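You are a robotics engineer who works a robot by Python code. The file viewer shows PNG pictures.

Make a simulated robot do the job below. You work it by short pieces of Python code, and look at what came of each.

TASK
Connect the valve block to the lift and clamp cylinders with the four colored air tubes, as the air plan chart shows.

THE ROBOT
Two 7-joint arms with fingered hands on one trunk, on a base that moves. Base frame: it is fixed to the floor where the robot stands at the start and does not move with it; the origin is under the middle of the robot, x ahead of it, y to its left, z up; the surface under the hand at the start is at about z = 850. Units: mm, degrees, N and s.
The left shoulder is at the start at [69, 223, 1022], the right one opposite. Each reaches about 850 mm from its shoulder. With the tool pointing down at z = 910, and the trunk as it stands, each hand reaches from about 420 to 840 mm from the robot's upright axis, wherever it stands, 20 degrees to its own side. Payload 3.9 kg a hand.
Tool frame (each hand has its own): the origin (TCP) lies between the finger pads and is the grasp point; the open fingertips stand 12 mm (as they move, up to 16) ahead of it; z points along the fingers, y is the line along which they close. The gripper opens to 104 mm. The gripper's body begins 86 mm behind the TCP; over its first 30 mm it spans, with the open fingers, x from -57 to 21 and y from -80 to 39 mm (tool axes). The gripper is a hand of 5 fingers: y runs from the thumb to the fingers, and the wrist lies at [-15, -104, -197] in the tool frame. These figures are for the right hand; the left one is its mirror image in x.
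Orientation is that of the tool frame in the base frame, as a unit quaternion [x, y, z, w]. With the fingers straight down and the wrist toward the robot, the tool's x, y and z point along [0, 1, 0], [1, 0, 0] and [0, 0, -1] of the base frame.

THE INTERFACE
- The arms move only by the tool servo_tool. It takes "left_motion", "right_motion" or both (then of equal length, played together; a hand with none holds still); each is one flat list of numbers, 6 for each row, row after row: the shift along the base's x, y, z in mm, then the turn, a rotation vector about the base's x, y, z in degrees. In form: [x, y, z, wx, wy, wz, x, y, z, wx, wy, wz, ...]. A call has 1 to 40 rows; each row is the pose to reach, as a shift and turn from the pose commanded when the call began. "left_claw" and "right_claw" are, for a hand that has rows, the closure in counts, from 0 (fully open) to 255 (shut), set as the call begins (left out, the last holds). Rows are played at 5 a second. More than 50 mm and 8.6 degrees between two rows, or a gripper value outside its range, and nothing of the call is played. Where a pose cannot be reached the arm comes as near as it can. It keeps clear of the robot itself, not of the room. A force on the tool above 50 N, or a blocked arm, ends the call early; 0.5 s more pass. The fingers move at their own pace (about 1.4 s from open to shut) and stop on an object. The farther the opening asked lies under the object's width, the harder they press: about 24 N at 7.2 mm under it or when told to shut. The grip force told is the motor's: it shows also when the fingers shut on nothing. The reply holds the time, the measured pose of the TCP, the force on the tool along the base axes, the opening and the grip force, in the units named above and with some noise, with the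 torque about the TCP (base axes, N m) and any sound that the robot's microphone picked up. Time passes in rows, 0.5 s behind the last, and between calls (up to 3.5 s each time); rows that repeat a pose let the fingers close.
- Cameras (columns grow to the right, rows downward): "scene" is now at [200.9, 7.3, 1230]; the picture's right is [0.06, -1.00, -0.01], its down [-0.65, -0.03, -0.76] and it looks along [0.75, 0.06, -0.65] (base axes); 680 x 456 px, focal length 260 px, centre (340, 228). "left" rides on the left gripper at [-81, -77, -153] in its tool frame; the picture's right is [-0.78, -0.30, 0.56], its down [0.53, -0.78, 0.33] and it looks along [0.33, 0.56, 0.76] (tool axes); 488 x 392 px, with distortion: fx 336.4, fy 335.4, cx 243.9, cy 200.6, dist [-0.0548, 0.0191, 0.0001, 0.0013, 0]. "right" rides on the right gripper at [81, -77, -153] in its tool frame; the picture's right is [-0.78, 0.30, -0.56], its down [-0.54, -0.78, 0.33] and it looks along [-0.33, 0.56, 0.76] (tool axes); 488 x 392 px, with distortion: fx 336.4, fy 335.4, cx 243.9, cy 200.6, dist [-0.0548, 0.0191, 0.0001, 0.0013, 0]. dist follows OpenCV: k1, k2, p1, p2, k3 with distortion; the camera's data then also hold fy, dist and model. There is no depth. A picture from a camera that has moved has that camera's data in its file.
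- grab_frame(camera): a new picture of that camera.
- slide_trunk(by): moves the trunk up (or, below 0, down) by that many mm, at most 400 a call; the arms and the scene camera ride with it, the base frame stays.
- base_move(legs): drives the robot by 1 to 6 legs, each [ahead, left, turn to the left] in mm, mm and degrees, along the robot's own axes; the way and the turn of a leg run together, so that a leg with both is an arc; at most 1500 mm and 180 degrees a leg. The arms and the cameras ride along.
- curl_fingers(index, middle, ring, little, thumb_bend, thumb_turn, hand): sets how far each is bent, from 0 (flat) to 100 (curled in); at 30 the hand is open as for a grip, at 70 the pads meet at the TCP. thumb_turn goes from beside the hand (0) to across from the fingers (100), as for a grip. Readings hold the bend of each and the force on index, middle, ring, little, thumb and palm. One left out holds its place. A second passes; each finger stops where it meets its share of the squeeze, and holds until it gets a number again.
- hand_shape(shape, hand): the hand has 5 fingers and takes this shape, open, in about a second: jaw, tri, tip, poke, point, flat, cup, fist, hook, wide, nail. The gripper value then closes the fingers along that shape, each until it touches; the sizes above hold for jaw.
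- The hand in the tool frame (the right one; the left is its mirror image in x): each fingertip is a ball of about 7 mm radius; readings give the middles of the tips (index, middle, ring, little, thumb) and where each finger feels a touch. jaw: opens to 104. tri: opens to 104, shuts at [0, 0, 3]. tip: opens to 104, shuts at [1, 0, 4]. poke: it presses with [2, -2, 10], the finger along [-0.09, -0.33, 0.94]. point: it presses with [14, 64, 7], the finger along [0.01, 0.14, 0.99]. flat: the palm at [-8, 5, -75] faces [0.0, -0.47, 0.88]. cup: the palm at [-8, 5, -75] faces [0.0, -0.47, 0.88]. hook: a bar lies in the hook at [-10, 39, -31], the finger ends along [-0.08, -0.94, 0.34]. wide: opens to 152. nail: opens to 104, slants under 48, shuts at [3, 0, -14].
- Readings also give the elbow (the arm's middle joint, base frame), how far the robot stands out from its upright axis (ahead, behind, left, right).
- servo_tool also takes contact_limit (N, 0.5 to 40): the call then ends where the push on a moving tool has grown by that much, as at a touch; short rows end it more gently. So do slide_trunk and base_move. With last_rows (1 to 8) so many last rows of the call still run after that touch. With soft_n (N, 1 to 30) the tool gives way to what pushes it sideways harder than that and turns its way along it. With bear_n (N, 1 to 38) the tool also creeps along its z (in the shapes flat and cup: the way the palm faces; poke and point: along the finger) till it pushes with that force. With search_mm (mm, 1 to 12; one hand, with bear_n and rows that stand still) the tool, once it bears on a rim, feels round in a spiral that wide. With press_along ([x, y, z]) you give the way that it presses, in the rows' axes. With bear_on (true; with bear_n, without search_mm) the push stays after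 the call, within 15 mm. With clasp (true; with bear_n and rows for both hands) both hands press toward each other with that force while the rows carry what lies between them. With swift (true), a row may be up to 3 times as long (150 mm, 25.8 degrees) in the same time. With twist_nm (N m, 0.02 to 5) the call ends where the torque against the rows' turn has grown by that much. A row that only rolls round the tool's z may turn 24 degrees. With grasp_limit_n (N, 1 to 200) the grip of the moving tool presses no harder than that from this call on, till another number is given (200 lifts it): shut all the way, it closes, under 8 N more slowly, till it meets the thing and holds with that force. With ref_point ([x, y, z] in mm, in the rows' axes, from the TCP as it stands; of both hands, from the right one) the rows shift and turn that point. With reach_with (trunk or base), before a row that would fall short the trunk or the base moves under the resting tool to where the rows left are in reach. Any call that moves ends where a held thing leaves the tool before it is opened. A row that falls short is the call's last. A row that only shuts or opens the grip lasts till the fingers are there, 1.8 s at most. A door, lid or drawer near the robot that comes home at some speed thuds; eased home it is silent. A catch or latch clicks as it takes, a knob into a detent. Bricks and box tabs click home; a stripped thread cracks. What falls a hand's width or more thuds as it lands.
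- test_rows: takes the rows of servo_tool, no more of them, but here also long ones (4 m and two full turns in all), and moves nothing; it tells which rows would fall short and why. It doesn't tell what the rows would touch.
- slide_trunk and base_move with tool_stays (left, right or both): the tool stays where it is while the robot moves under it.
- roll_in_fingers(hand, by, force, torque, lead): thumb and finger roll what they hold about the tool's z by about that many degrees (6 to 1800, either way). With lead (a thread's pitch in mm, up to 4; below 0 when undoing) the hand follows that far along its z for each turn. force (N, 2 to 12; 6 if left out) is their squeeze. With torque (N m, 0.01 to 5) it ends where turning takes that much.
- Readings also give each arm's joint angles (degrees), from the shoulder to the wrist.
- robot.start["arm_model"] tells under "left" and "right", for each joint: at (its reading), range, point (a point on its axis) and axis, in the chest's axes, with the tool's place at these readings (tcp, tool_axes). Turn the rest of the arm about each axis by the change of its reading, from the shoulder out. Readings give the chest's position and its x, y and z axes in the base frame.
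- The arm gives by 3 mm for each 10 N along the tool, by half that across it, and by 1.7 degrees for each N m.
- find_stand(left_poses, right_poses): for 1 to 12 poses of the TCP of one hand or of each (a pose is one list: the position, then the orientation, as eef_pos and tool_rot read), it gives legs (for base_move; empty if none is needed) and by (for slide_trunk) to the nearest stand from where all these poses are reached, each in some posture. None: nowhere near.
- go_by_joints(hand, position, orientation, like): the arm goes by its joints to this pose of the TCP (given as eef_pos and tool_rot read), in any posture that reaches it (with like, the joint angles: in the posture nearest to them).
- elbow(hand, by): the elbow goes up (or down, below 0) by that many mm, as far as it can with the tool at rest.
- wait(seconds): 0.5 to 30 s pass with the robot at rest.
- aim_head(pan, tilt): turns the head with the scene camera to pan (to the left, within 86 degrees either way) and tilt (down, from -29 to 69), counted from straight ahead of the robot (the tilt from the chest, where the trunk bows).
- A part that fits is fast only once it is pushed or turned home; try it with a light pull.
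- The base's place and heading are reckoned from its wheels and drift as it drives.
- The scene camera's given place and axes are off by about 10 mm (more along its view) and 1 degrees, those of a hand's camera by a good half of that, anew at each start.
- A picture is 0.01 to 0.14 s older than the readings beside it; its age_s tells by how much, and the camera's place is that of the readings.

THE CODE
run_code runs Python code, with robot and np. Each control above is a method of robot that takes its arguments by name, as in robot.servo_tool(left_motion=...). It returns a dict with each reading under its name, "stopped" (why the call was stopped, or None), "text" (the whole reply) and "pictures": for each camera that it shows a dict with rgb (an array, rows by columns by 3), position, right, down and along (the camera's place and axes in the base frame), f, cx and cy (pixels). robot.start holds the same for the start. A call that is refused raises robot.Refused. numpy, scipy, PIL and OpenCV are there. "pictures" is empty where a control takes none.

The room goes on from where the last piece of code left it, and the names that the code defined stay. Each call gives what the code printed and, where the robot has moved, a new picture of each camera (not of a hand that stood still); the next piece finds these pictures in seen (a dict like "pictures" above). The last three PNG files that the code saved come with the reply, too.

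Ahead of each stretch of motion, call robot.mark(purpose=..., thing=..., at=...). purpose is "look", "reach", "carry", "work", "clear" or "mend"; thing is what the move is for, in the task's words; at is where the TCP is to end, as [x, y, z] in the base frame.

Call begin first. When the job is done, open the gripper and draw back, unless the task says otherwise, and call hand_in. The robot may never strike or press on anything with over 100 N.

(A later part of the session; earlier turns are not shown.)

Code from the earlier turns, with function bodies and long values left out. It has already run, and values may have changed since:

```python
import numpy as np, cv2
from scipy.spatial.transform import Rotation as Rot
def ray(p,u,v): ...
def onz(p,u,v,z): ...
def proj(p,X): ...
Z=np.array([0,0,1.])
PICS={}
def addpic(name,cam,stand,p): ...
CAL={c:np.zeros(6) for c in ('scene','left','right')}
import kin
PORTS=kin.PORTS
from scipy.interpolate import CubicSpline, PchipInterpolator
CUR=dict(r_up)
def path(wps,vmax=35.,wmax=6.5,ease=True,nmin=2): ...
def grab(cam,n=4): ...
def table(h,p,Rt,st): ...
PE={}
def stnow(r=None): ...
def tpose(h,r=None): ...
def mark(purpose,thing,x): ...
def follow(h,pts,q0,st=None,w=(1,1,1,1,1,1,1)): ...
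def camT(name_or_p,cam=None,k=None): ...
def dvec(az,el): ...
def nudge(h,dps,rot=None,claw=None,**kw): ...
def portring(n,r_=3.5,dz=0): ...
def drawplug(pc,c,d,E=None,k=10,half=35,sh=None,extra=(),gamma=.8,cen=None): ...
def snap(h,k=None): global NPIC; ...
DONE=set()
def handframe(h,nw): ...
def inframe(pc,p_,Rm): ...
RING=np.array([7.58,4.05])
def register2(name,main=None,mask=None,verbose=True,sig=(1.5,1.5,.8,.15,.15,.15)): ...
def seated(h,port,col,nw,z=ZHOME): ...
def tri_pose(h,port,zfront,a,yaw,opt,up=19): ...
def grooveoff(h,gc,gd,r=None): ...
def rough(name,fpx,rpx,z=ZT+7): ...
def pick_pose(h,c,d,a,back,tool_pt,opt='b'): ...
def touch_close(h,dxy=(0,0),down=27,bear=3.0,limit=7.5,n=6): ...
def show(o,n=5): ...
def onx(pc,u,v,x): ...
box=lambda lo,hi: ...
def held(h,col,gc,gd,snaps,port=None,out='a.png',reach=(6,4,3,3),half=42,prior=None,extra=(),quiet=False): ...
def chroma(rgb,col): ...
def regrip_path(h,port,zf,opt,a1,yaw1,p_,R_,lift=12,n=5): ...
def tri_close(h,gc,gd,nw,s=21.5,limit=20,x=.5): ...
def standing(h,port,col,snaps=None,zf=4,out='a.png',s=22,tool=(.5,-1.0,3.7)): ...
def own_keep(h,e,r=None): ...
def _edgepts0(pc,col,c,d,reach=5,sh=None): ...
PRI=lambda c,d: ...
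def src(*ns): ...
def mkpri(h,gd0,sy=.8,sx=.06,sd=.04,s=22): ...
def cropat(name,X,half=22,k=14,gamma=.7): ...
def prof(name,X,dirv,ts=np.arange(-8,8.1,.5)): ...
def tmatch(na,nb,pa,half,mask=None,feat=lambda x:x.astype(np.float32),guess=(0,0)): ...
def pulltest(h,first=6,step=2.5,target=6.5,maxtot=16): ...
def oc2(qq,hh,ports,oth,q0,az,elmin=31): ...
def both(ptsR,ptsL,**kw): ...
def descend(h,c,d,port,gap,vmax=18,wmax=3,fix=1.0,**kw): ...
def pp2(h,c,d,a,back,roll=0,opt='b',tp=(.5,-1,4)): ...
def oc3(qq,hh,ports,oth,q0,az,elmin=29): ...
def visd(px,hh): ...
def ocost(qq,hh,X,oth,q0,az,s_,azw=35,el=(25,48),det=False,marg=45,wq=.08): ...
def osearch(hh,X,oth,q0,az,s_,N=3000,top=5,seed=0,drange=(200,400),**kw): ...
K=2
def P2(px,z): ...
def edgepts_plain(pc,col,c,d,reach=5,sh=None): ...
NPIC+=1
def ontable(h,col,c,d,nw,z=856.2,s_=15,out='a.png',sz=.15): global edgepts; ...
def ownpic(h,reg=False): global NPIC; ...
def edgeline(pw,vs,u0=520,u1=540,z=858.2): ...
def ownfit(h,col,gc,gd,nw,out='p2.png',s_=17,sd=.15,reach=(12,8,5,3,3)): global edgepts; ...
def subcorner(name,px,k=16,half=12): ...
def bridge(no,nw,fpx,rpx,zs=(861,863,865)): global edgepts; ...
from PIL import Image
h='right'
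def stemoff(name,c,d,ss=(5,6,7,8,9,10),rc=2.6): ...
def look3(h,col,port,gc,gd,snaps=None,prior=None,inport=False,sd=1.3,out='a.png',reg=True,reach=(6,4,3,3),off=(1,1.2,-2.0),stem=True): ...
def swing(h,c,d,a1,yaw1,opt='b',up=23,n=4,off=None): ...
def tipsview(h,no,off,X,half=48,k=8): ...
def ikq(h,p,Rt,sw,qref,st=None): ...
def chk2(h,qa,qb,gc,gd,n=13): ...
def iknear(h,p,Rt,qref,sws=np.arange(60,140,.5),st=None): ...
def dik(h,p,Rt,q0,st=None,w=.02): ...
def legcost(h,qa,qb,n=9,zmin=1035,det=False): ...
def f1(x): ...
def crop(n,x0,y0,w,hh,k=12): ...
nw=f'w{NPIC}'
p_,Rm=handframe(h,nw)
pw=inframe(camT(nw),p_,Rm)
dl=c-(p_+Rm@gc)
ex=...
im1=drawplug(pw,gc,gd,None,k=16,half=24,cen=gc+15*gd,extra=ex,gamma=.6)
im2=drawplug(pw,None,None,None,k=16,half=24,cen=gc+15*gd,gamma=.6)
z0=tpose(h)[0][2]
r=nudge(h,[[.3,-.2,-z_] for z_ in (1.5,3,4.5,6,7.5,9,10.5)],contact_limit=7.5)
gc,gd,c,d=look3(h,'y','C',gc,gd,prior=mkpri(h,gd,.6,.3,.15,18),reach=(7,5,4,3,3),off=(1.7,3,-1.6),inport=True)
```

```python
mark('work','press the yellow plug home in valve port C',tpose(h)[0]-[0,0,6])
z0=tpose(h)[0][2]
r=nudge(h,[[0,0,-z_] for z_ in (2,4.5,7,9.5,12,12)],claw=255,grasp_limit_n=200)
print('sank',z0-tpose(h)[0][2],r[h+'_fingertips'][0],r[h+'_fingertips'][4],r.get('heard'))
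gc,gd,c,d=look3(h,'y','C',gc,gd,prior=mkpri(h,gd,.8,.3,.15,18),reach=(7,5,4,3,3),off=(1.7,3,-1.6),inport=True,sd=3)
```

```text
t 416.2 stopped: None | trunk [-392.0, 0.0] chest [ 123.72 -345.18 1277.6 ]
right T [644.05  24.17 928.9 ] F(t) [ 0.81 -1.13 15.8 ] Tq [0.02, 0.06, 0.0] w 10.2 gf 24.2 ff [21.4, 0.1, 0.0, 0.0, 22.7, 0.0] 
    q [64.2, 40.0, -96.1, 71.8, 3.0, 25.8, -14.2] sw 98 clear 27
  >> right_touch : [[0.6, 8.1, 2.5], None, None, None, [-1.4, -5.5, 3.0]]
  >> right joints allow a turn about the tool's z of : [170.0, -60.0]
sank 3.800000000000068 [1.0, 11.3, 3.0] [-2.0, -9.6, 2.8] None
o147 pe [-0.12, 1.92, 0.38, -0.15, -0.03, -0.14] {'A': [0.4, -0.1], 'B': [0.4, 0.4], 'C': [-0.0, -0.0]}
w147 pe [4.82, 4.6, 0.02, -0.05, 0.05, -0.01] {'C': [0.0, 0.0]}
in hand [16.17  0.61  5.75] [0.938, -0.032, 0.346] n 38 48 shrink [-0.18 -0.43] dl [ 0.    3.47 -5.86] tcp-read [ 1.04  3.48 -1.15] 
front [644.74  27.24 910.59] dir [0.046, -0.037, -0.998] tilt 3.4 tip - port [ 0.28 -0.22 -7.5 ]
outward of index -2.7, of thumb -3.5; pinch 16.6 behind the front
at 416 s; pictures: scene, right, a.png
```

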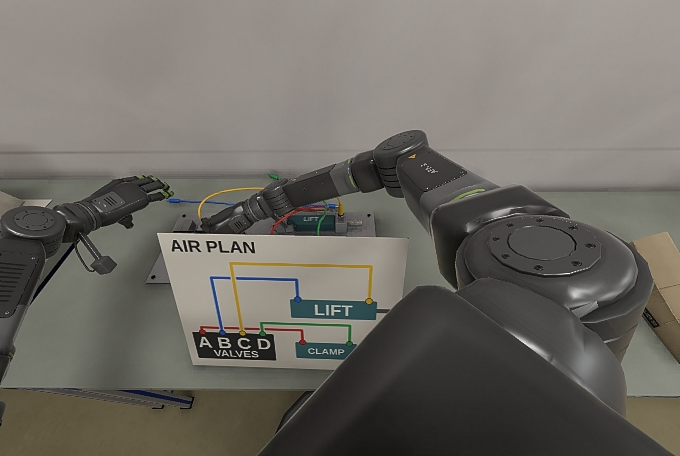

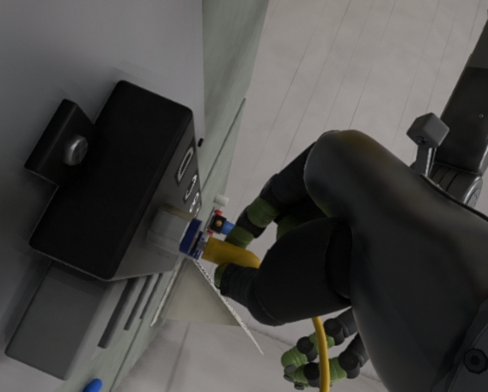

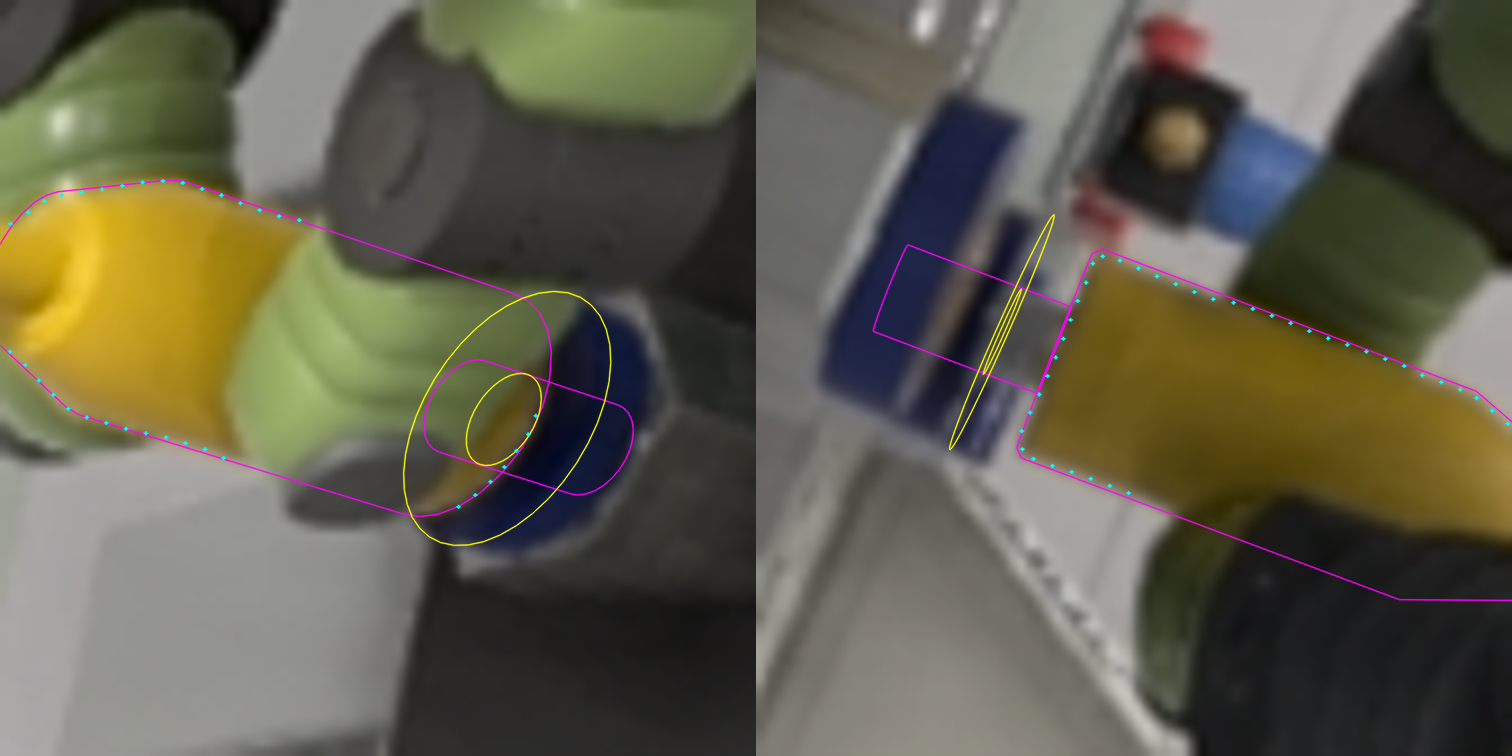

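```python
z0=tpose(h)[0][2]
r=nudge(h,[[.5,-.3,-2],[1,-.6,-4],[1,-.6,-6],[1,-.6,-8],[1,-.6,-9.5],[1,-.6,-9.5]],contact_limit=10)
print('sank',z0-tpose(h)[0][2],r[h+'_fingertips'][0],r[h+'_fingertips'][4],r.get('heard'))
gc,gd,c,d=look3(h,'y','C',gc,gd,prior=mkpri(h,gd,.8,.3,.15,18),reach=(9,6,4,3,3),off=(1.7,3,-1.6),inport=True,sd=4)
```

```text
t 417.6 stopped: None | trunk [-392.0, 0.0] chest [ 123.42 -345.59 1277.5 ]
right T [644.86  21.83 921.7 ] F(t) [-1.43 -2.21 17.9 ] Tq [0.01, 0.19, -0.04] w 9.7 gf 24.3 ff [23.2, 0.1, 0.0, 0.0, 24.3, 0.0] 
    q [63.0, 39.4, -95.3, 70.2, 3.2, 26.8, -15.0] sw 97 clear 23
  >> right_touch : [[0.7, 8.6, 3.2], None, None, None, [-5.4, -5.3, 2.4]]
  >> right joints allow a turn about the tool's z of : [170.0, -60.0]
  >> heard : snap
sank 7.199999999999932 [1.3, 12.5, 3.0] [-5.2, -8.3, 2.4] snap
o148 pe [-0.08, 1.82, -0.04, -0.04, -0.0, 0.02] {'A': [-0.0, 0.1]}
!! main port not found in o148
w148 pe [1.39, 2.85, -0.02, -0.05, 0.04, -0.01] {'C': [0.0, 0.0]}
in hand [12.45  2.05  5.69] [0.937, -0.011, 0.35] n 37 42 shrink [-0.16 -0.34] dl [-0.15  2.12 -3.3 ] tcp-read [ 1.42  3.6  -1.83] 
front [644.92  26.82 906.17] dir [0.024, -0.023, -0.999] tilt 1.9 tip - port [  0.22  -0.48 -11.93]
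outward of index -1.4, of thumb -3.1; pinch 14.5 behind the front
at 418 s; pictures: scene, right, a.png
```

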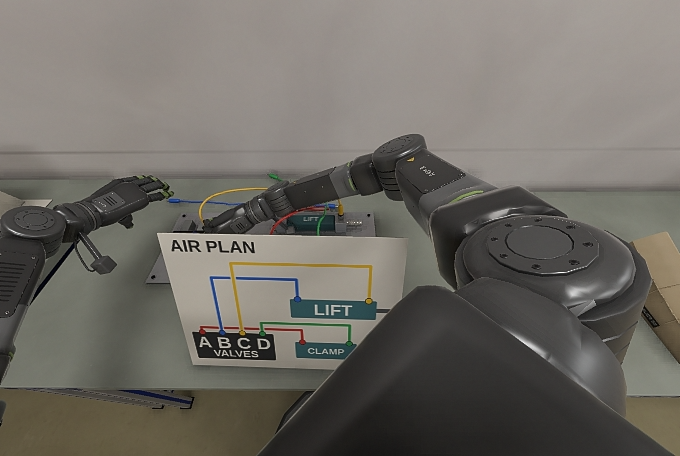

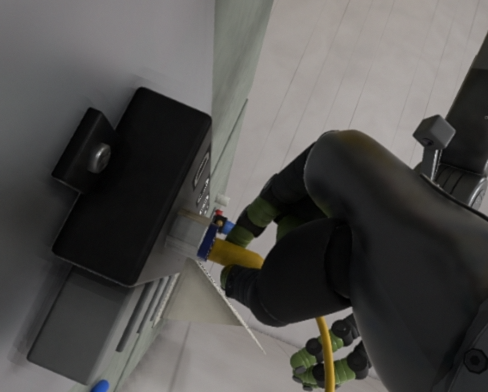

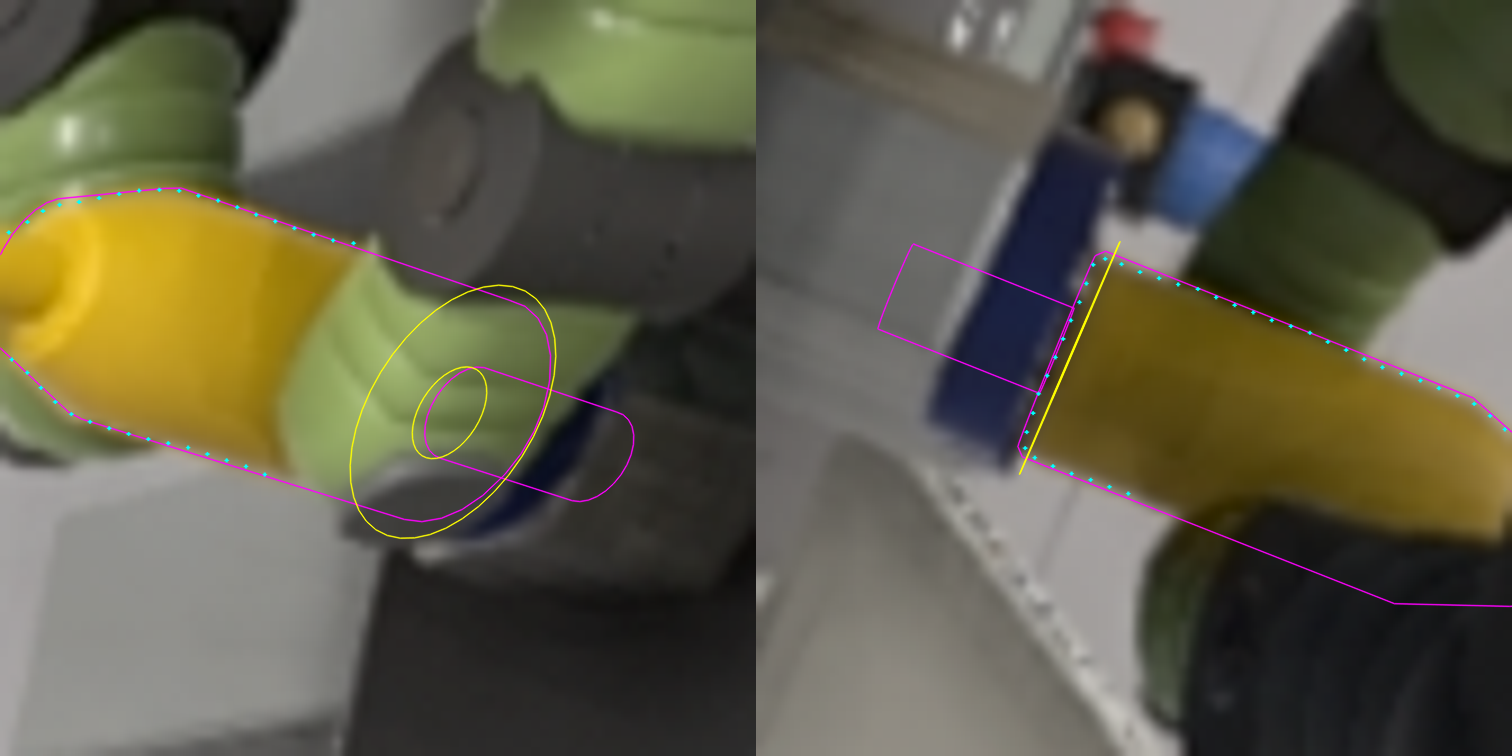

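```python
mark('work','check the yellow plug with a light pull',tpose(h)[0]+[0,0,4])
r=nudge(h,[[0,0,3],[0,0,7],[0,0,10.5]]);print(r[h+'_fingertips'][0],r[h+'_fingertips'][4])
r=pulltest(h,first=3,step=1.5,target=6.5,maxtot=12)
```

```text
t 418.7 stopped: None | trunk [-392.0, 0.0] chest [ 126.68 -343.22 1277.2 ]
right T [644.3   23.51 923.3 ] F(t) [-0.63 -0.92  4.7 ] Tq [-0.03, 0.1, -0.01] w 9.7 gf 24.1 ff [23.1, 0.0, 0.1, 0.0, 23.4, 0.0] 
    q [63.9, 39.9, -96.1, 71.4, 2.8, 25.9, -13.9] sw 98 clear 27
  >> right_touch : [[1.2, 9.1, 2.9], None, None, None, [-4.0, -5.4, 2.3]]
  >> right joints allow a turn about the tool's z of : [170.0, -60.0]
[1.3, 12.5, 3.0] [-4.3, -10.2, 2.4]
up 3 rose 0.3 F [ 0.63 -0.06  2.3 ] [0.6, 0.2, 2.3] None [1.3, 12.5, 3.0] [-4.3, -10.2, 2.4]
up 4.5 rose 0.8 F [-0.99  1.21 -1.7 ] [-1.4, 0.7, -1.7] None [1.3, 12.5, 3.0] [-4.3, -10.2, 2.4]
up 6.0 rose 1.3 F [-1.19  0.53 -4.9 ] [-1.3, 0.0, -4.9] None [1.3, 12.5, 3.0] [-2.9, -9.3, 1.2]
up 7.5 rose 2.0 F [-2.89  0.64 -8.8 ] [-2.9, -0.6, -8.8] None [0.3, 12.6, 3.3] [-2.9, -9.3, 1.2]
at 421 s; pictures: scene, right
```

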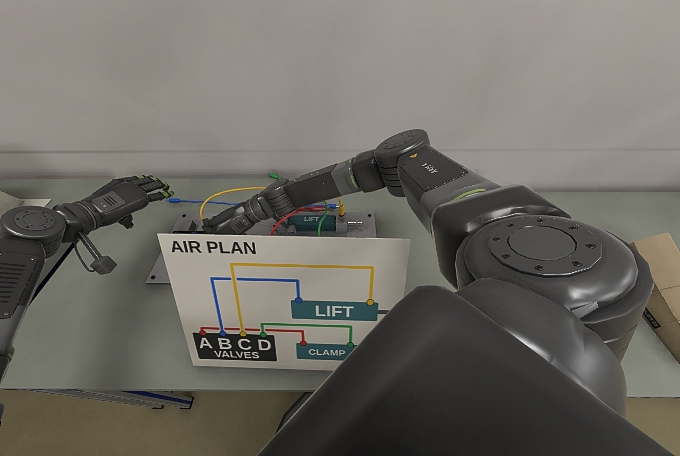

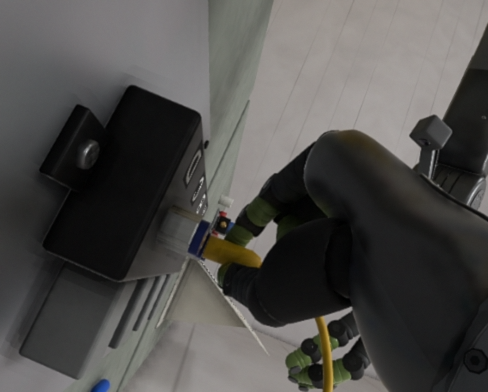

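```python
DONE.add('C')
r=nudge(h,[[.5,0,-2],[1,0,-3.5]])
p_,R_=tpose(h);hz=-R_[:,2].copy();hz[2]=0;hz/=np.linalg.norm(hz)
Ru=Rot.from_rotvec(R_[:,1]*np.radians(-1)).as_matrix()@R_;sg=-1 if Ru[2,2]<R_[2,2] else 1
Rn=Rot.from_rotvec(R_[:,1]*np.radians(18*sg)).as_matrix()@R_
w=[(p_+8*hz+[0,0,7],Rot.from_rotvec(R_[:,1]*np.radians(4*sg)).as_matrix()@R_),(p_+26*hz+[0,0,30],Rot.from_rotvec(R_[:,1]*np.radians(10*sg)).as_matrix()@R_),(p_+45*hz+[-8,0,105],Rn)]
pts=[(p_,R_)]*2+path([(p_,R_)]+w,18,3);f=follow(h,pts,CUR[h+'_joint angles']);print(f[:,8:].min(0),f[-1])
mark('clear','yellow plug in valve port C',w[-1][0])
r=nudge(h,[p-p_ for p,Rm in pts],[np.degrees(Rot.from_matrix(Rm@R_.T).as_rotvec()) for p,Rm in pts],claw=178)
no,nw=snap(h);Image.fromarray(PICS[no][2]['rgb']).resize((976,784),Image.LANCZOS).save('b.png')
```

```text
t 422.0 stopped: None | trunk [-392.0, 0.0] chest [ 126.62 -342.87 1277.5 ]
right T [644.34  22.39 923.7 ] F(t) [-3.45 -2.07 -4.9 ] Tq [-0.02, 0.06, 0.02] w 9.4 gf 23.6 ff [24.3, 0.0, 0.0, 0.0, 21.2, 0.0] 
    q [64.2, 40.2, -96.3, 71.9, 2.5, 25.8, -13.6] sw 98 clear 29
  >> right_touch : [[0.4, 9.5, 3.8], None, None, None, [-3.4, -3.7, 1.7]]
  >> right joints allow a turn about the tool's z of : [170.0, -60.0]
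[27.29 73.32 11.45] [ 102.8    44.04 -129.09   92.44   -1.88   21.2    23.57  118.66  122.51   73.32  132.09]
t 426.1 stopped: None | trunk [-391.0, 0.0] chest [ 126.9  -343.21 1277.4 ]
right T [ 621.29  -21.3  1029.8 ] F(t) [-0.11  0.49  0.4 ] Tq [0.02, 0.02, 0.01] w 32.5 gf 0.0 ff [0.1, 0.0, 0.1, 0.0, 0.0, 0.0] 
    q [103.4, 44.3, -129.5, 93.2, -2.3, 20.6, 24.2] sw 119 clear 124
  >> right joints allow a turn about the tool's z of : [130.0, -200.0]
at 426 s; pictures: scene, right, b.png
```

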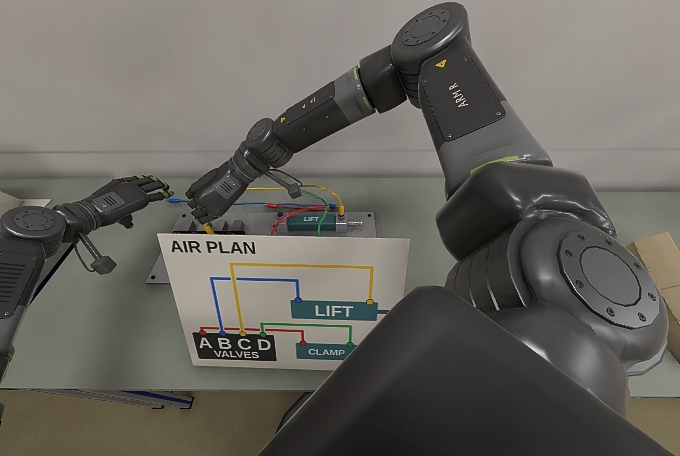

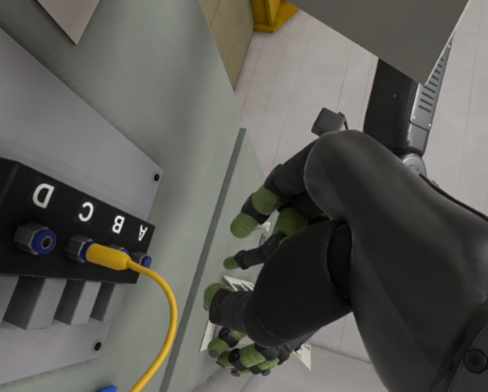

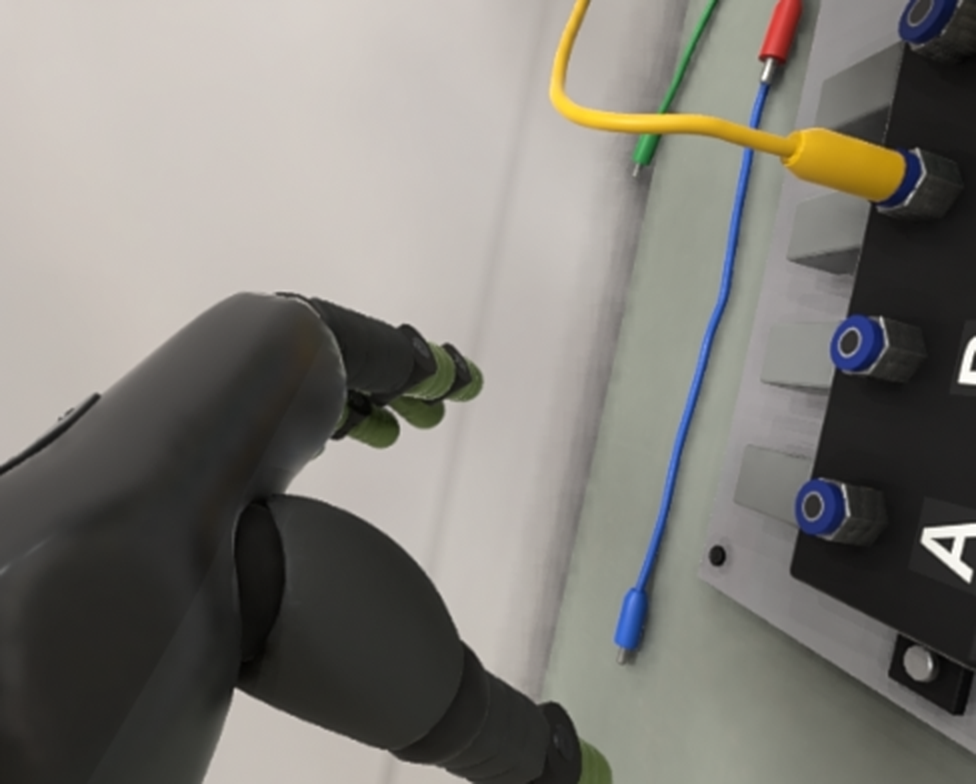

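```python
ps=grab('scene',10);addpic('s149','scene',K,ps);print([k for k in PICS if PICS[k][0]=='scene']);print(CAL.keys())
im=(255*(ps['rgb']/255.)**.8).astype(np.uint8);Image.fromarray(im[130:260,140:400]).resize((1560,780),Image.LANCZOS).save('a.png')
register2(no,None);register2(nw,None,sig=(3,3,1.5,.2,.2,.2))
pc=camT('s149');print(pc['position'],{n:proj(pc,np.array(PORTS[n]))[0].round(1).tolist() for n in PORTS})
for nm,px in (('gL',(322,81)),('rL',(385,30)),('bL',(313,323))): print(nm,onz(camT(no),*px,856.2))
```

```text
['S0', 'Sd', 'S1', 'S3', 's71', 's73', 's108', 's149']
dict_keys(['scene', 'left', 'right'])
o149 no ports
w149 no ports
[ 233.52 -332.11 1458.79] {'A': [175.2, 233.7], 'B': [192.9, 233.7], 'C': [210.7, 233.6], 'D': [228.7, 233.6], 'Lrear': [279.3, 213.6], 'Lrod': [340.3, 213.5], 'Crear': [276.1, 249.7], 'Crod': [320.0, 249.6]}
gL [934.17 -61.32 856.2 ]
rL [799.51 -83.43 856.2 ]
bL [810.52 239.47 856.2 ]
at 426 s; pictures: a.png
```

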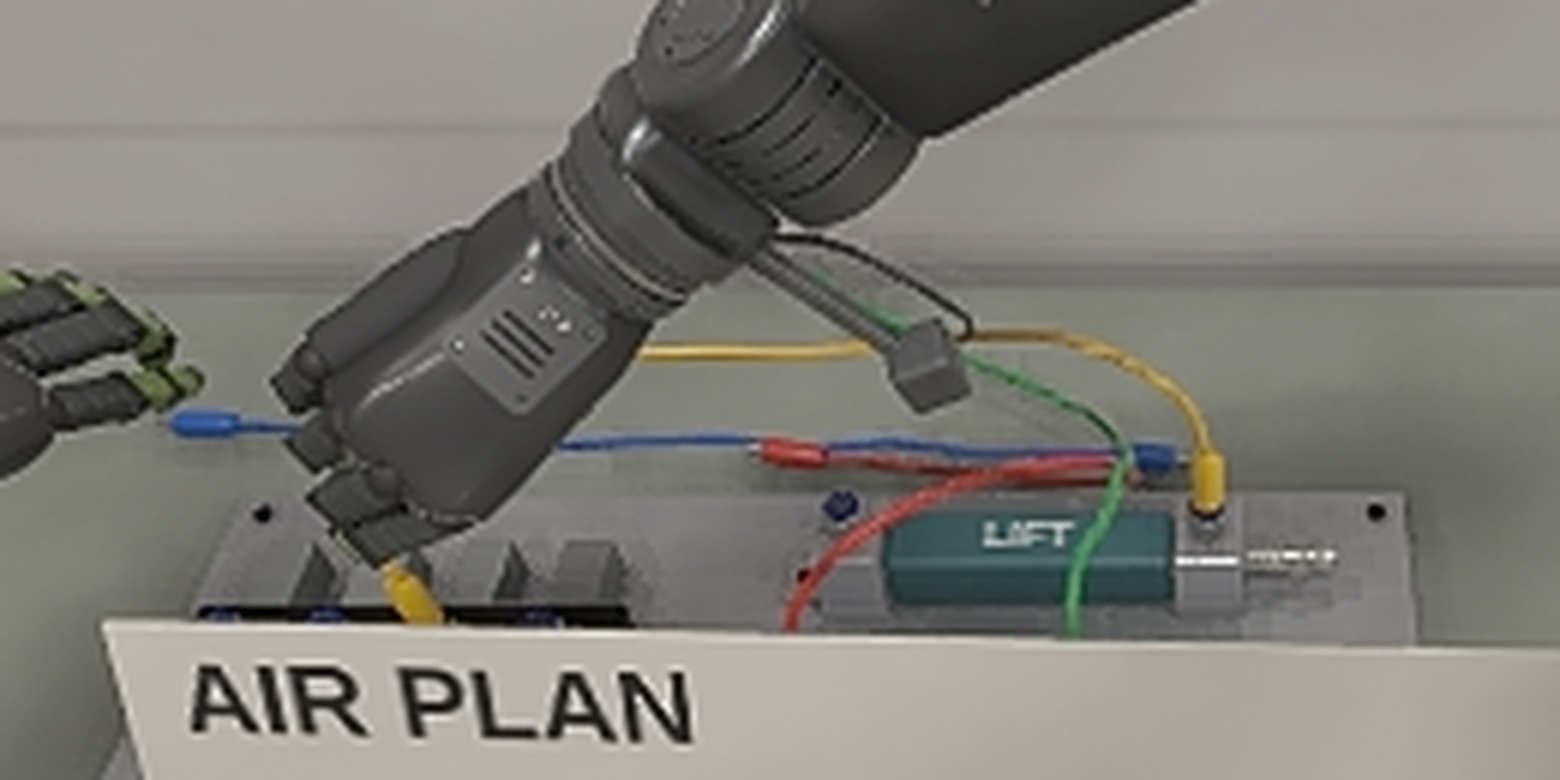

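```python
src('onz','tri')
def rayd(pc,px):
    z_=pc['position'][2];X=onz(pc,*px,z_-100);v=X-pc['position'];return v/np.linalg.norm(v)
def plane(pc,a,b):
    n=np.cross(rayd(pc,a),rayd(pc,b));n/=np.linalg.norm(n);return n,n@pc['position']
def meet(P1,P2,v):
    A=np.array([P1[0],P2[0],[0,1,0]]);return np.linalg.solve(A,[P1[1],P2[1],v])
ps_=camT('s149');po=camT('o146' if False else no)
PE[no]=PE['o148'].copy();po=camT(no)
im=PICS[no][2]['rgb'].astype(float).mean(-1)
for y in (20,60,120,150,250,280):
    row=im[y-3:y+4].mean(0);x0=int(272-(272-215)*y/285);seg=row[x0-12:x0+13];print(y,x0-12+np.argmin(seg-np.linspace(seg[0],seg[-1],25)),end='; ')
ims=ps['rgb'].astype(float).mean(-1);print([ (x,140+int(np.argmin(ims[140:162,x-8:x+8].mean(1)))) for x in (60,170,330,400)])
print([ (x,168+int(np.argmax(np.diff((ps['rgb'][168:188,x-8:x+8,1].astype(float)-ps['rgb'][168:188,x-8:x+8,0]).mean(1))))) for x in (190,330,400)])
```

```text
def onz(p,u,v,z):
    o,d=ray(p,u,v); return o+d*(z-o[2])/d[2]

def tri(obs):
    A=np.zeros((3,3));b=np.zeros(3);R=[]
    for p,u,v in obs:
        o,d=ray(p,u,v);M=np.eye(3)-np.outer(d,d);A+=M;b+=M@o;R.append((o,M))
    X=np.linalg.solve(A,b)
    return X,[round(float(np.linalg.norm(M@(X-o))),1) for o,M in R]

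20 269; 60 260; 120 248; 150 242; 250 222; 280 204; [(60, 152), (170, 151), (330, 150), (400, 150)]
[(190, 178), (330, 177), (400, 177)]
at 426 s; pictures: none, as the robot has not moved
```

```python
st1=meet(plane(ps_,(60,152),(400,150)),plane(po,(269,20),(222,250)),0);print('stripe',st1)
st2=meet(plane(ps_,(190,178.5),(400,177.5)),plane(po,(357,2),(272,345)),0);print('edge',st2)
print(onz(ps_,280,178,849.2),onz(po,357,2,849.2),onz(po,272,345,849.2),onz(po,322,110,849.2))
# yellow arch
Py=plane(ps_,(250,188.7),(283,188.2))
for px in ((291,2),(277,45),(300,60),(345,62),(380,72)):
    o,dr=po['position'],rayd(po,px);t=(Py[1]-Py[0]@o)/(Py[0]@dr);print(px,o+t*dr)
pw=camT(nw)
for px in ((132,390),(160,365),(175,318),(165,285)):
    o,dr=pw['position'],rayd(pw,px) if False else ray(pw,*px)[1];t=(Py[1]-Py[0]@o)/(Py[0]@dr);print('w',px,o+t*dr)
Image.fromarray(np.hstack([cropat(no,[940,-65,856],half=40,k=8),cropat('o125',[940,-65,856],half=40,k=8)])).save('a.png')
```

```text
stripe [962.42   0.   942.52]
edge [973.65   0.   815.2 ]
[ 936.32 -100.14  849.2 ] [ 891.32 -155.74  849.2 ] [919.41 327.99 849.2 ] [927.64 -17.93 849.2 ]
(291, 2) [746.35 -45.77 974.9 ]
(277, 45) [738.79  -6.43 980.72]
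(300, 60) [774.41 -14.82 947.95]
(345, 62) [876.37 -70.06 855.13]
(380, 72) [1048.54 -147.88  697.9 ]
w (132, 390) [ 517.41 -508.48 1201.  ]
w (160, 365) [ 581.22 -384.98 1138.14]
w (175, 318) [ 623.98 -266.69 1094.95]
w (165, 285) [ 630.53 -242.22 1088.14]
at 426 s; pictures: a.png
```

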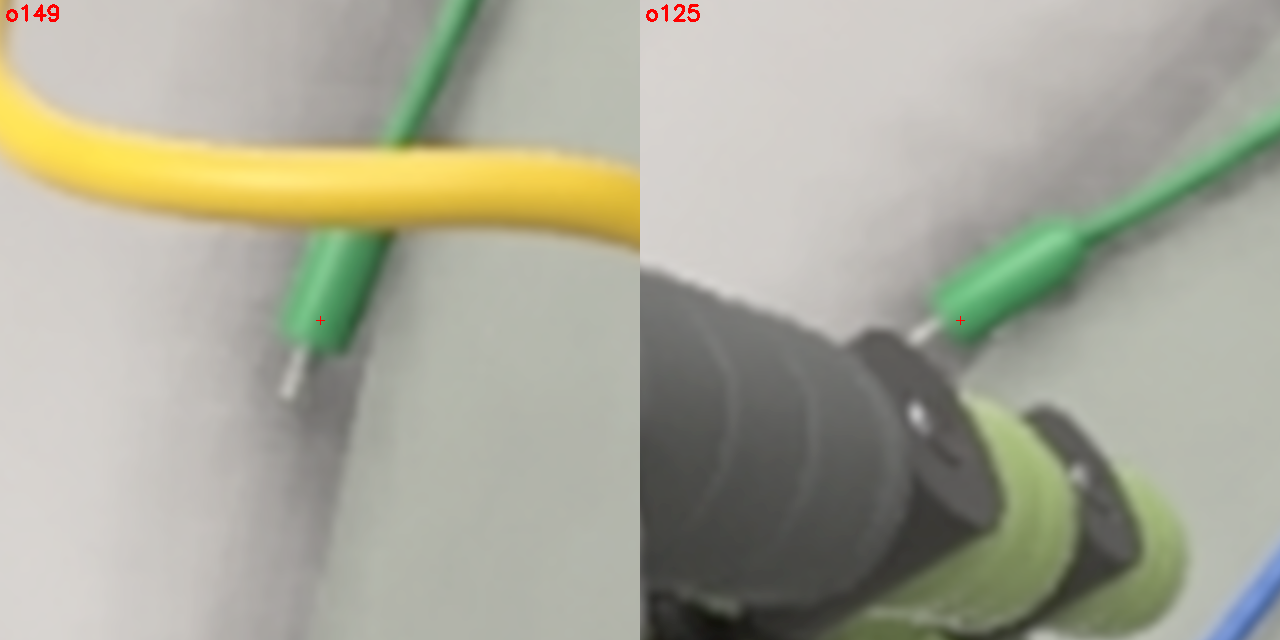

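```python
def poly(P,step=8):
    P=np.array(P,float);s_=np.r_[0,np.cumsum(np.linalg.norm(np.diff(P,axis=0),axis=1))];return PchipInterpolator(s_,P)(np.linspace(0,s_[-1],int(s_[-1]/step)+2))
TUBES={'y':poly([(645,27,940),(648,27,965),(680,22,992),(738,-6,981),(746,-46,975),(745,-150,975),(735,-230,995),(718,-295,990),(712,-318,950)]),
 'r':poly([(590,-160,950),(595,-170,975),(630,-205,985),(700,-260,945),(770,-280,880)]),'g':poly([(591,-270,950),(600,-270,985),(660,-268,975),(730,-270,920),(810,-270,860)])}
def clr(h,p,Rt,filled,tubes):
    P,r=kin.hpts(h,p,Rt);X=np.array([[0,14,-12,8],[0,-16,-12,9],[2,30,-30,9.5],[0,-30,-30,11]]);P=np.r_[P,p+(X[:,:3]*[-kin.SG[h],1,1])@Rt.T];r=np.r_[r,X[:,3]]
    big=(np.minimum(kin.dchart(P),950-P[:,0])-r).min();low=(kin.dlow(P[:-4])-r[:-4]).min()
    for n in filled:
        Q=np.array(PORTS[n])+np.linspace(0,40,6)[:,None]*Z;low=min(low,(np.linalg.norm(P[:,None]-Q[None],axis=-1).min(1)-r-7).min())
    soft=min([(np.linalg.norm(P[:,None]-T_[None],axis=-1).min(1)-r-3).min() for T_ in tubes] or [99]);return big,low,soft
def insok(port,filled,tubes):
    out={}
    for hh in ('right','left'):
        for opt in 'ab':
            for a in (22,36):
                L=[]
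                for yaw in range(0,360,10):
                    Ri=kin.insR(hh,kin.plugdir(hh,opt,a),yaw);b,l,s_=clr(hh,np.array(PORTS[port])+[0,0,17],Ri,filled,tubes)
                    if b>25 and l>3: L.append((yaw,int(s_)))
                out[hh,opt,a]=L;print(port,hh,opt,a,' '.join('%d%s'%(y,'' if s_>0 else '(%d)'%s_) for y,s_ in L))
    return out
F0=['Crod','Lrod','Crear','C']
INS={'D':insok('D',F0,[TUBES['y']]),'A':insok('A',F0+['D','B'],[TUBES['y']]),'B':insok('B',F0+['D'],[TUBES['y']]),'Lrear':insok('Lrear',F0+['D','A','B'],[TUBES['y']])}
```

```text
D right a 22 70 110(-19) 120(-29) 130(-30) 140(-25) 150(-22) 160(-19) 170(-16) 180(-12) 190(-16) 270(-5) 280(-4) 290(0)
D right a 36 30 40 50 60 70 80 90(0) 100(-17) 110(0) 120(-7) 130(-12) 140(-17) 150(-21) 160(-20) 170(-12) 180(-17) 190(-23) 250(-11) 260(-9) 270(-4) 280(0) 290
D right b 22 0 350
D right b 36 0 110 120 130 140(-5) 150(-15) 160(-28) 170(-33) 180(-28) 190(-23) 350
D left a 22 0 160(-25) 170(-31) 180(-27) 190(-23) 250(-4) 260(-7) 350
D left a 36 0 90 100 110 120 130 140 150(-13) 160(-5) 170(-2) 180(-6) 190(-12) 250(-1) 260 270 280 290 350
D left b 22 70 80(-27) 120(-22) 130(-19) 140(-13) 150(-11)
D left b 36 30 60 70 80(-10) 90(-9) 100(-15) 110(-21) 120(-32) 130(-32) 140(-26) 150(-22) 160(-20) 170(-16) 180(-21) 190(-22)
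A right a 22 170 180 190 200 210 220 230 240 250 260 270 280 290 300 310 320 330 340
A right a 36 70(-15) 80(-22) 90(-20) 100(-16) 110(0) 170 180 190 200 210 220 230 240 250 260 270 280 290 300 310 320 330 340
A right b 22 0 10 220 230 240 250 260 270 280 290 300 320 330 340 350
A right b 36 0 10 170 180 190 200 210 220 230 240 250 260 270 280 290 300 310 320 330 340 350
A left a 22 0 10 170(0) 180 190 200 210 220 230 240 250 260 270 280 290 300 310 320 330 340 350
A left a 36 0 10 100(-7) 110(-12) 170 180 190 200 210 220 230 240 250 260 270 280 290 300 310 320 330 340 350
A left b 22 240 250 260 270 280 290 300 310 320
A left b 36 170 180 190 200 210 220 230 240 250 260 270 280 290 300 310 320 330 340
B right a 22 170 180 190 200 210 220 230 240 250 260 270 280 290 300 310 320 330
B right a 36 70 80 90(-3) 100(-17) 110(-18) 170 180 190 200 210 220 230 240 250 260 270 280 290 300 310 320
B right b 22 0 10 330 340 350
B right b 36 0 10 170(-25) 180(-9) 190 200 210 220 230 240 280 290 300 310 320 330 340 350
B left a 22 0 10 170(-26) 180(-6) 190 200 210 220 230 240 250 260 270 280 290 300 310 320 330 340 350
B left a 36 0 10 100(-11) 110(-15) 170(-16) 180(-9) 190 200 210 220 230 240 250 260 270 280 290 300 310 320 330 340 350
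B left b 22 
B left b 36 170 180 190 200 210 220 230 240 250 260 300 310 320 330
Lrear right a 22 40 50(0) 80(-33) 90(-17) 100(-15) 110(-7) 190(0) 200(-4) 210(-10) 220(-18) 230(-21) 240(-25) 290 300
Lrear right a 36 0 10 40 50 80(-15) 90(-16) 100(-22) 110(-10) 120(-6) 170(0) 180(-1) 190(0) 200(-1) 210(-9) 220(-6) 230(-3) 240(-10) 250(-16) 280(0) 290
Lrear right b 22 50 90 140 150 160 170 250(-15) 260(-21) 270(-27) 280(-26) 290(-29) 340
Lrear right b 36 60 70 80 90(-9) 100(-16) 110(-23) 120(-42) 130(-24) 140(-18) 150(-8) 160 170(0) 250(-11) 260(-19) 270(-22) 280(-22) 290(-14) 300(-18) 310(-16) 320(-3) 330 340 350
Lrear left a 22 0 90(-10) 100(-15) 130(-25) 140(-9) 150(-5) 160(-3) 170(0) 250(-16) 260(-21) 270(-19) 280(-20) 290(-21) 340 350
Lrear left a 36 0 80(0) 90(-7) 100(-13) 130(-15) 140(-18) 150(-8) 160 170 180 190 240(-3) 250(-3) 260(-3) 270(-3) 280(-9) 290(-6) 300(-16) 330 340 350
Lrear left b 22 40 90(-2) 100(-2) 110 190 200 210(-10) 220(-18) 230(-28) 240(-31) 300
Lrear left b 36 30 40 50 60(-15) 70(-31) 80(-34) 90(-17) 100(-21) 110(-9) 190(0) 200(-1) 210(-9) 220(-15) 230(-24) 240(-18) 250(-17) 260(-13) 270(-1) 280(-1) 290(0) 300
at 426 s; pictures: none, as the robot has not moved
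```

```python
_dbig0=kin.dbig
kin.dbig=lambda P:np.minimum(kin.dchart(P),950-P[...,0])
STS=[(140,v,hd) for v in (-500,-420,-330,-240,-150,-60,20,80) for hd in range(-75,76,15)]
def combo(port,pl,az,ins,softmin=-8,top=6,sts=STS,only=None):
    res=[]
    for (hh,opt,a),L in ins.items():
        if only and (hh,opt) not in only: continue
        p,Rp=pp2(hh,np.array([*pl,856.2]),dvec(az,0),a,17,0,opt);p=p+[0,0,3];b,l,s_=clr(hh,p,Rp,F0,[TUBES['y']])
        if b<15 or l<-2: print('  ',hh,opt,a,'pick blocked %.0f %.0f'%(b,l));continue
        o=[]
        for s0 in sts:
            t1=table(hh,p,Rp,s0)
            if t1 is None or t1[0].max()<20: continue
            for yaw,sf in L:
                if sf<softmin: continue
                Ri=kin.insR(hh,kin.plugdir(hh,opt,a),yaw);t2=table(hh,np.array(PORTS[port])+[0,0,20],Ri,s0)
                if t2 is None or t2[0].max()<20: continue
                ang=np.degrees(Rot.from_matrix(Ri@Rp.T).magnitude())
                m1=t1[0].ravel()>18;m2=t2[0].ravel()>18;Q1=t1[1].reshape(-1,7)[m1];Q2=t2[1].reshape(-1,7)[m2]
                D_=np.linalg.norm(Q1[:,None]-Q2[None],axis=-1);S_=np.minimum(t1[0].ravel()[m1][:,None],t2[0].ravel()[m2][None]);J=np.minimum(S_,45)-D_/6;i,j=np.unravel_index(J.argmax(),J.shape)
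                o.append((J[i,j]-ang/15,S_[i,j],s0,yaw,round(ang),Q1[i].round().astype(int).tolist(),Q2[j].round().astype(int).tolist()))
        o.sort(key=lambda x:-x[0]);seen_=set();print(port,hh,opt,a,'soft at pick %.0f'%s_,'stands ok:',len({str(x[2]) for x in o}))
        for x in o:
            if str(x[2]) in seen_: continue
            seen_.add(str(x[2]))
            if len(seen_)<=top: print('      %.0f sc %.0f'%x[:2],x[2] if not isinstance(x[2],dict) else 'here',*x[3:])
        res+=[(hh,opt,a,*x) for x in o]
    return res
CG=combo('D',(850,-110),80,INS['D'],top=4)
CR=combo('A',(800,-83),79,INS['A'],top=4)
```

```text
Traceback (most recent call last):
  File "code315", line 29, in <module>
    CG=combo('D',(850,-110),80,INS['D'],top=4)
  File "code315", line 12, in combo
    t1=table(hh,p,Rp,s0)
  File "code17", line 3, in table
    o=kin.ik(h,p,Rt,st,kin.SW)
IndexError: tuple index out of range
at 426 s; pictures: none, as the robot has not moved
```

```python
CBL=combo('B',(812,243),95,INS['B'],top=4)
CBR=combo('Lrear',(796,-299),-95,INS['Lrear'],top=4)
```

```text
Traceback (most recent call last):
  File "code316", line 1, in <module>
    CBL=combo('B',(812,243),95,INS['B'],top=4)
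  File "code315", line 12, in combo
    t1=table(hh,p,Rp,s0)
  File "code17", line 3, in table
    o=kin.ik(h,p,Rt,st,kin.SW)
IndexError: tuple index out of range
at 426 s; pictures: none, as the robot has not moved
```

```python
print(kin.chest((145,-320,45.6,0)),stnow())
```

```text
(array([ 167.25, -297.28, 1030.4 ]), array([[ 0.68, -0.71,  0.15],
       [ 0.7 ,  0.7 ,  0.15],
       [-0.21,  0.  ,  0.98]])) {'c': array([ 126.9 , -343.21, 1277.4 ]), 'R': array([[ 0.7 , -0.71,  0.  ],
       [ 0.71,  0.7 ,  0.  ],
       [-0.  ,  0.  ,  1.  ]])}
at 426 s; pictures: none, as the robot has not moved
```

```python
STS=[(143,v,hd,241) for v in (-500,-410,-320,-240,-150,-60,20,80) for hd in range(-75,76,15)]
CG=combo('D',(850,-110),80,INS['D'],top=4,sts=STS)
CR=combo('A',(800,-83),79,INS['A'],top=4,sts=STS)
```

```text
D right a 22 soft at pick -18 stands ok: 28
      10 sc 48 (143, -500, 75, 241) 70 173 [55, 58, -78, 62, -146, 54, -58] [26, 53, -39, 75, -41, 24, 17]
      10 sc 47 (143, -410, 45, 241) 70 173 [79, 20, -128, 41, -117, 36, -61] [70, 30, -106, 59, 15, 32, -17]
      9 sc 45 (143, -410, 60, 241) 70 173 [79, 47, -120, 65, -137, 44, -47] [48, 53, -73, 77, -12, 24, -3]
      8 sc 56 (143, -410, 75, 241) 70 173 [73, 72, -114, 80, 35, -48, 141] [79, 71, -128, 90, -117, -33, 119]
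D right a 36 soft at pick -30 stands ok: 21
      17 sc 48 (143, -320, 45, 241) 40 152 [71, 45, -111, 69, 19, -34, 148] [88, 40, -129, 95, -36, -21, 65]
      17 sc 56 (143, -410, 60, 241) 40 152 [61, 55, -94, 70, 19, -41, 145] [87, 47, -128, 94, -26, -25, 60]
      16 sc 46 (143, -240, 45, 241) 40 152 [67, 58, -106, 78, 12, -32, 148] [88, 53, -132, 106, -45, -22, 65]
      16 sc 57 (143, -500, 75, 241) 40 152 [61, 62, -98, 68, 22, -42, 153] [86, 55, -126, 90, -21, -26, 58]
   right b 22 pick blocked -36 37
   right b 36 pick blocked -28 35
   left a 22 pick blocked -31 24
   left a 36 pick blocked -24 14
D left b 22 soft at pick -4 stands ok: 12
      -11 sc 32 (143, -500, -30, 241) 70 173 [68, 74, -107, 69, 42, -31, 50] [77, 66, -132, 79, 68, -104, -121]
      -19 sc 25 (143, -320, -45, 241) 70 173 [72, 80, -113, 88, 32, -50, 75] [81, 64, -138, 90, 89, -107, -100]
      -20 sc 24 (143, -410, -30, 241) 70 173 [55, 68, -84, 75, 34, -45, 51] [82, 54, -138, 81, 80, -107, -113]
      -20 sc 34 (143, -60, -75, 241) 70 173 [-22, 57, 14, 93, 16, -81, 59] [79, 68, -135, 87, 113, -104, -88]
D left b 36 soft at pick -22 stands ok: 26
      5 sc 43 (143, -410, -60, 241) 70 173 [153, 78, 130, 92, 19, -43, 110] [145, 74, 132, 101, -86, 68, 64]
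      3 sc 41 (143, -240, -75, 241) 70 173 [150, 76, 133, 99, -148, 52, -67] [151, 76, 132, 107, -75, 72, 74]
      -4 sc 40 (143, 20, -75, 241) 70 173 [82, 65, -128, 76, -128, 75, -94] [85, 65, -132, 84, -63, 102, 85]
      -5 sc 39 (143, -60, -75, 241) 70 173 [82, 78, -129, 87, -137, 74, -91] [86, 77, -134, 95, -71, 100, 86]
A right a 22 soft at pick -38 stands ok: 9
      8 sc 34 (143, 80, 15, 241) 300 97 [86, 47, -132, 75, 33, -17, 120] [82, -7, -132, 80, 36, -103, 66]
      4 sc 29 (143, 20, 30, 241) 310 101 [68, 68, -106, 89, 26, -32, 116] [83, 3, -133, 88, 35, -105, 69]
      3 sc 30 (143, -60, 45, 241) 310 101 [75, 77, -118, 99, 16, -40, 137] [86, 5, -137, 83, 48, -104, 74]
      -0 sc 24 (143, 20, 15, 241) 310 101 [82, 42, -124, 75, 35, -25, 116] [84, -15, -138, 76, 38, -94, 65]
A right a 36 soft at pick -16 stands ok: 11
      9 sc 39 (143, -60, 30, 241) 300 97 [75, 59, -120, 87, 0, -27, 158] [88, -9, -134, 68, 56, -91, 72]
      5 sc 39 (143, -60, 45, 241) 310 101 [13, 79, -54, 97, -2, -30, 148] [88, 14, -130, 92, 44, -99, 78]
      1 sc 31 (143, 20, 30, 241) 310 101 [68, 70, -112, 87, -7, -18, 157] [88, 9, -131, 96, 38, -96, 76]
      -0 sc 42 (143, -150, 60, 241) 310 101 [-35, 77, -7, 103, -4, -39, 153] [87, 21, -128, 85, 49, -99, 78]
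A right b 22 soft at pick 17 stands ok: 0
A right b 36 soft at pick 16 stands ok: 9
      -5 sc 22 (143, 20, 60, 241) 230 94 [52, 80, -122, 39, 4, 88, -19] [78, 42, -137, 38, -12, 105, 95]
      -6 sc 22 (143, -150, 60, 241) 350 121 [66, 72, -117, 49, -8, 74, 0] [84, 4, -139, 52, -85, 105, 45]
      -6 sc 22 (143, -60, 60, 241) 330 110 [59, 79, -116, 47, -5, 80, -9] [86, 15, -139, 62, -73, 106, 60]
      -7 sc 22 (143, -240, 75, 241) 180 114 [62, 83, -118, 56, 2, 67, -2] [75, 55, -127, 45, 16, 67, 123]
A left a 22 soft at pick 19 stands ok: 0
A left a 36 soft at pick 25 stands ok: 7
      -2 sc 27 (143, -320, -75, 241) 350 121 [-41, 70, 11, 55, -99, 103, 34] [-55, 7, 112, 49, -73, 102, 11]
      -6 sc 27 (143, -240, -75, 241) 340 115 [-14, 75, -17, 55, -93, 105, 41] [-54, 0, 102, 68, -67, 99, 15]
      -8 sc 20 (143, -410, -75, 241) 10 133 [-46, 59, 32, 50, -121, 106, 21] [-59, 10, 115, 33, -70, 92, 11]
      -8 sc 27 (143, -410, -60, 241) 0 127 [3, 71, -27, 46, -110, 105, 25] [-57, 21, 97, 44, -64, 92, 12]
A left b 22 soft at pick -32 stands ok: 34
      17 sc 54 (143, -150, -15, 241) 260 90 [83, 17, -125, 62, 50, -54, 72] [67, 74, -121, 72, 34, 53, 113]
      16 sc 47 (143, 20, -30, 241) 240 92 [83, 9, -131, 49, 64, -58, 76] [72, 75, -127, 83, 34, 49, 107]
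      16 sc 48 (143, -60, -30, 241) 310 101 [42, 21, -42, 68, 0, -80, 41] [-31, 1, 31, 121, 32, -22, 59]
      16 sc 53 (143, -240, -15, 241) 260 90 [84, 31, -125, 72, 43, -51, 72] [59, 72, -118, 52, 32, 70, 119]
A left b 36 soft at pick -39 stands ok: 30
      14 sc 46 (143, 20, -45, 241) 290 94 [40, 18, -33, 60, -16, -90, 39] [-35, -1, 42, 128, 43, -40, 43]
      13 sc 45 (143, 80, -75, 241) 250 90 [13, 29, 7, 81, -24, -97, 34] [-11, -5, 103, 110, 76, -100, -8]
      13 sc 46 (143, 80, -60, 241) 260 90 [32, 18, -9, 65, -30, -91, 34] [-13, -8, 78, 118, 69, -83, 1]
      13 sc 48 (143, 20, -60, 241) 250 90 [23, 30, -14, 78, -17, -96, 37] [-12, 2, 88, 107, 76, -99, -8]
at 426 s; pictures: none, as the robot has not moved
```

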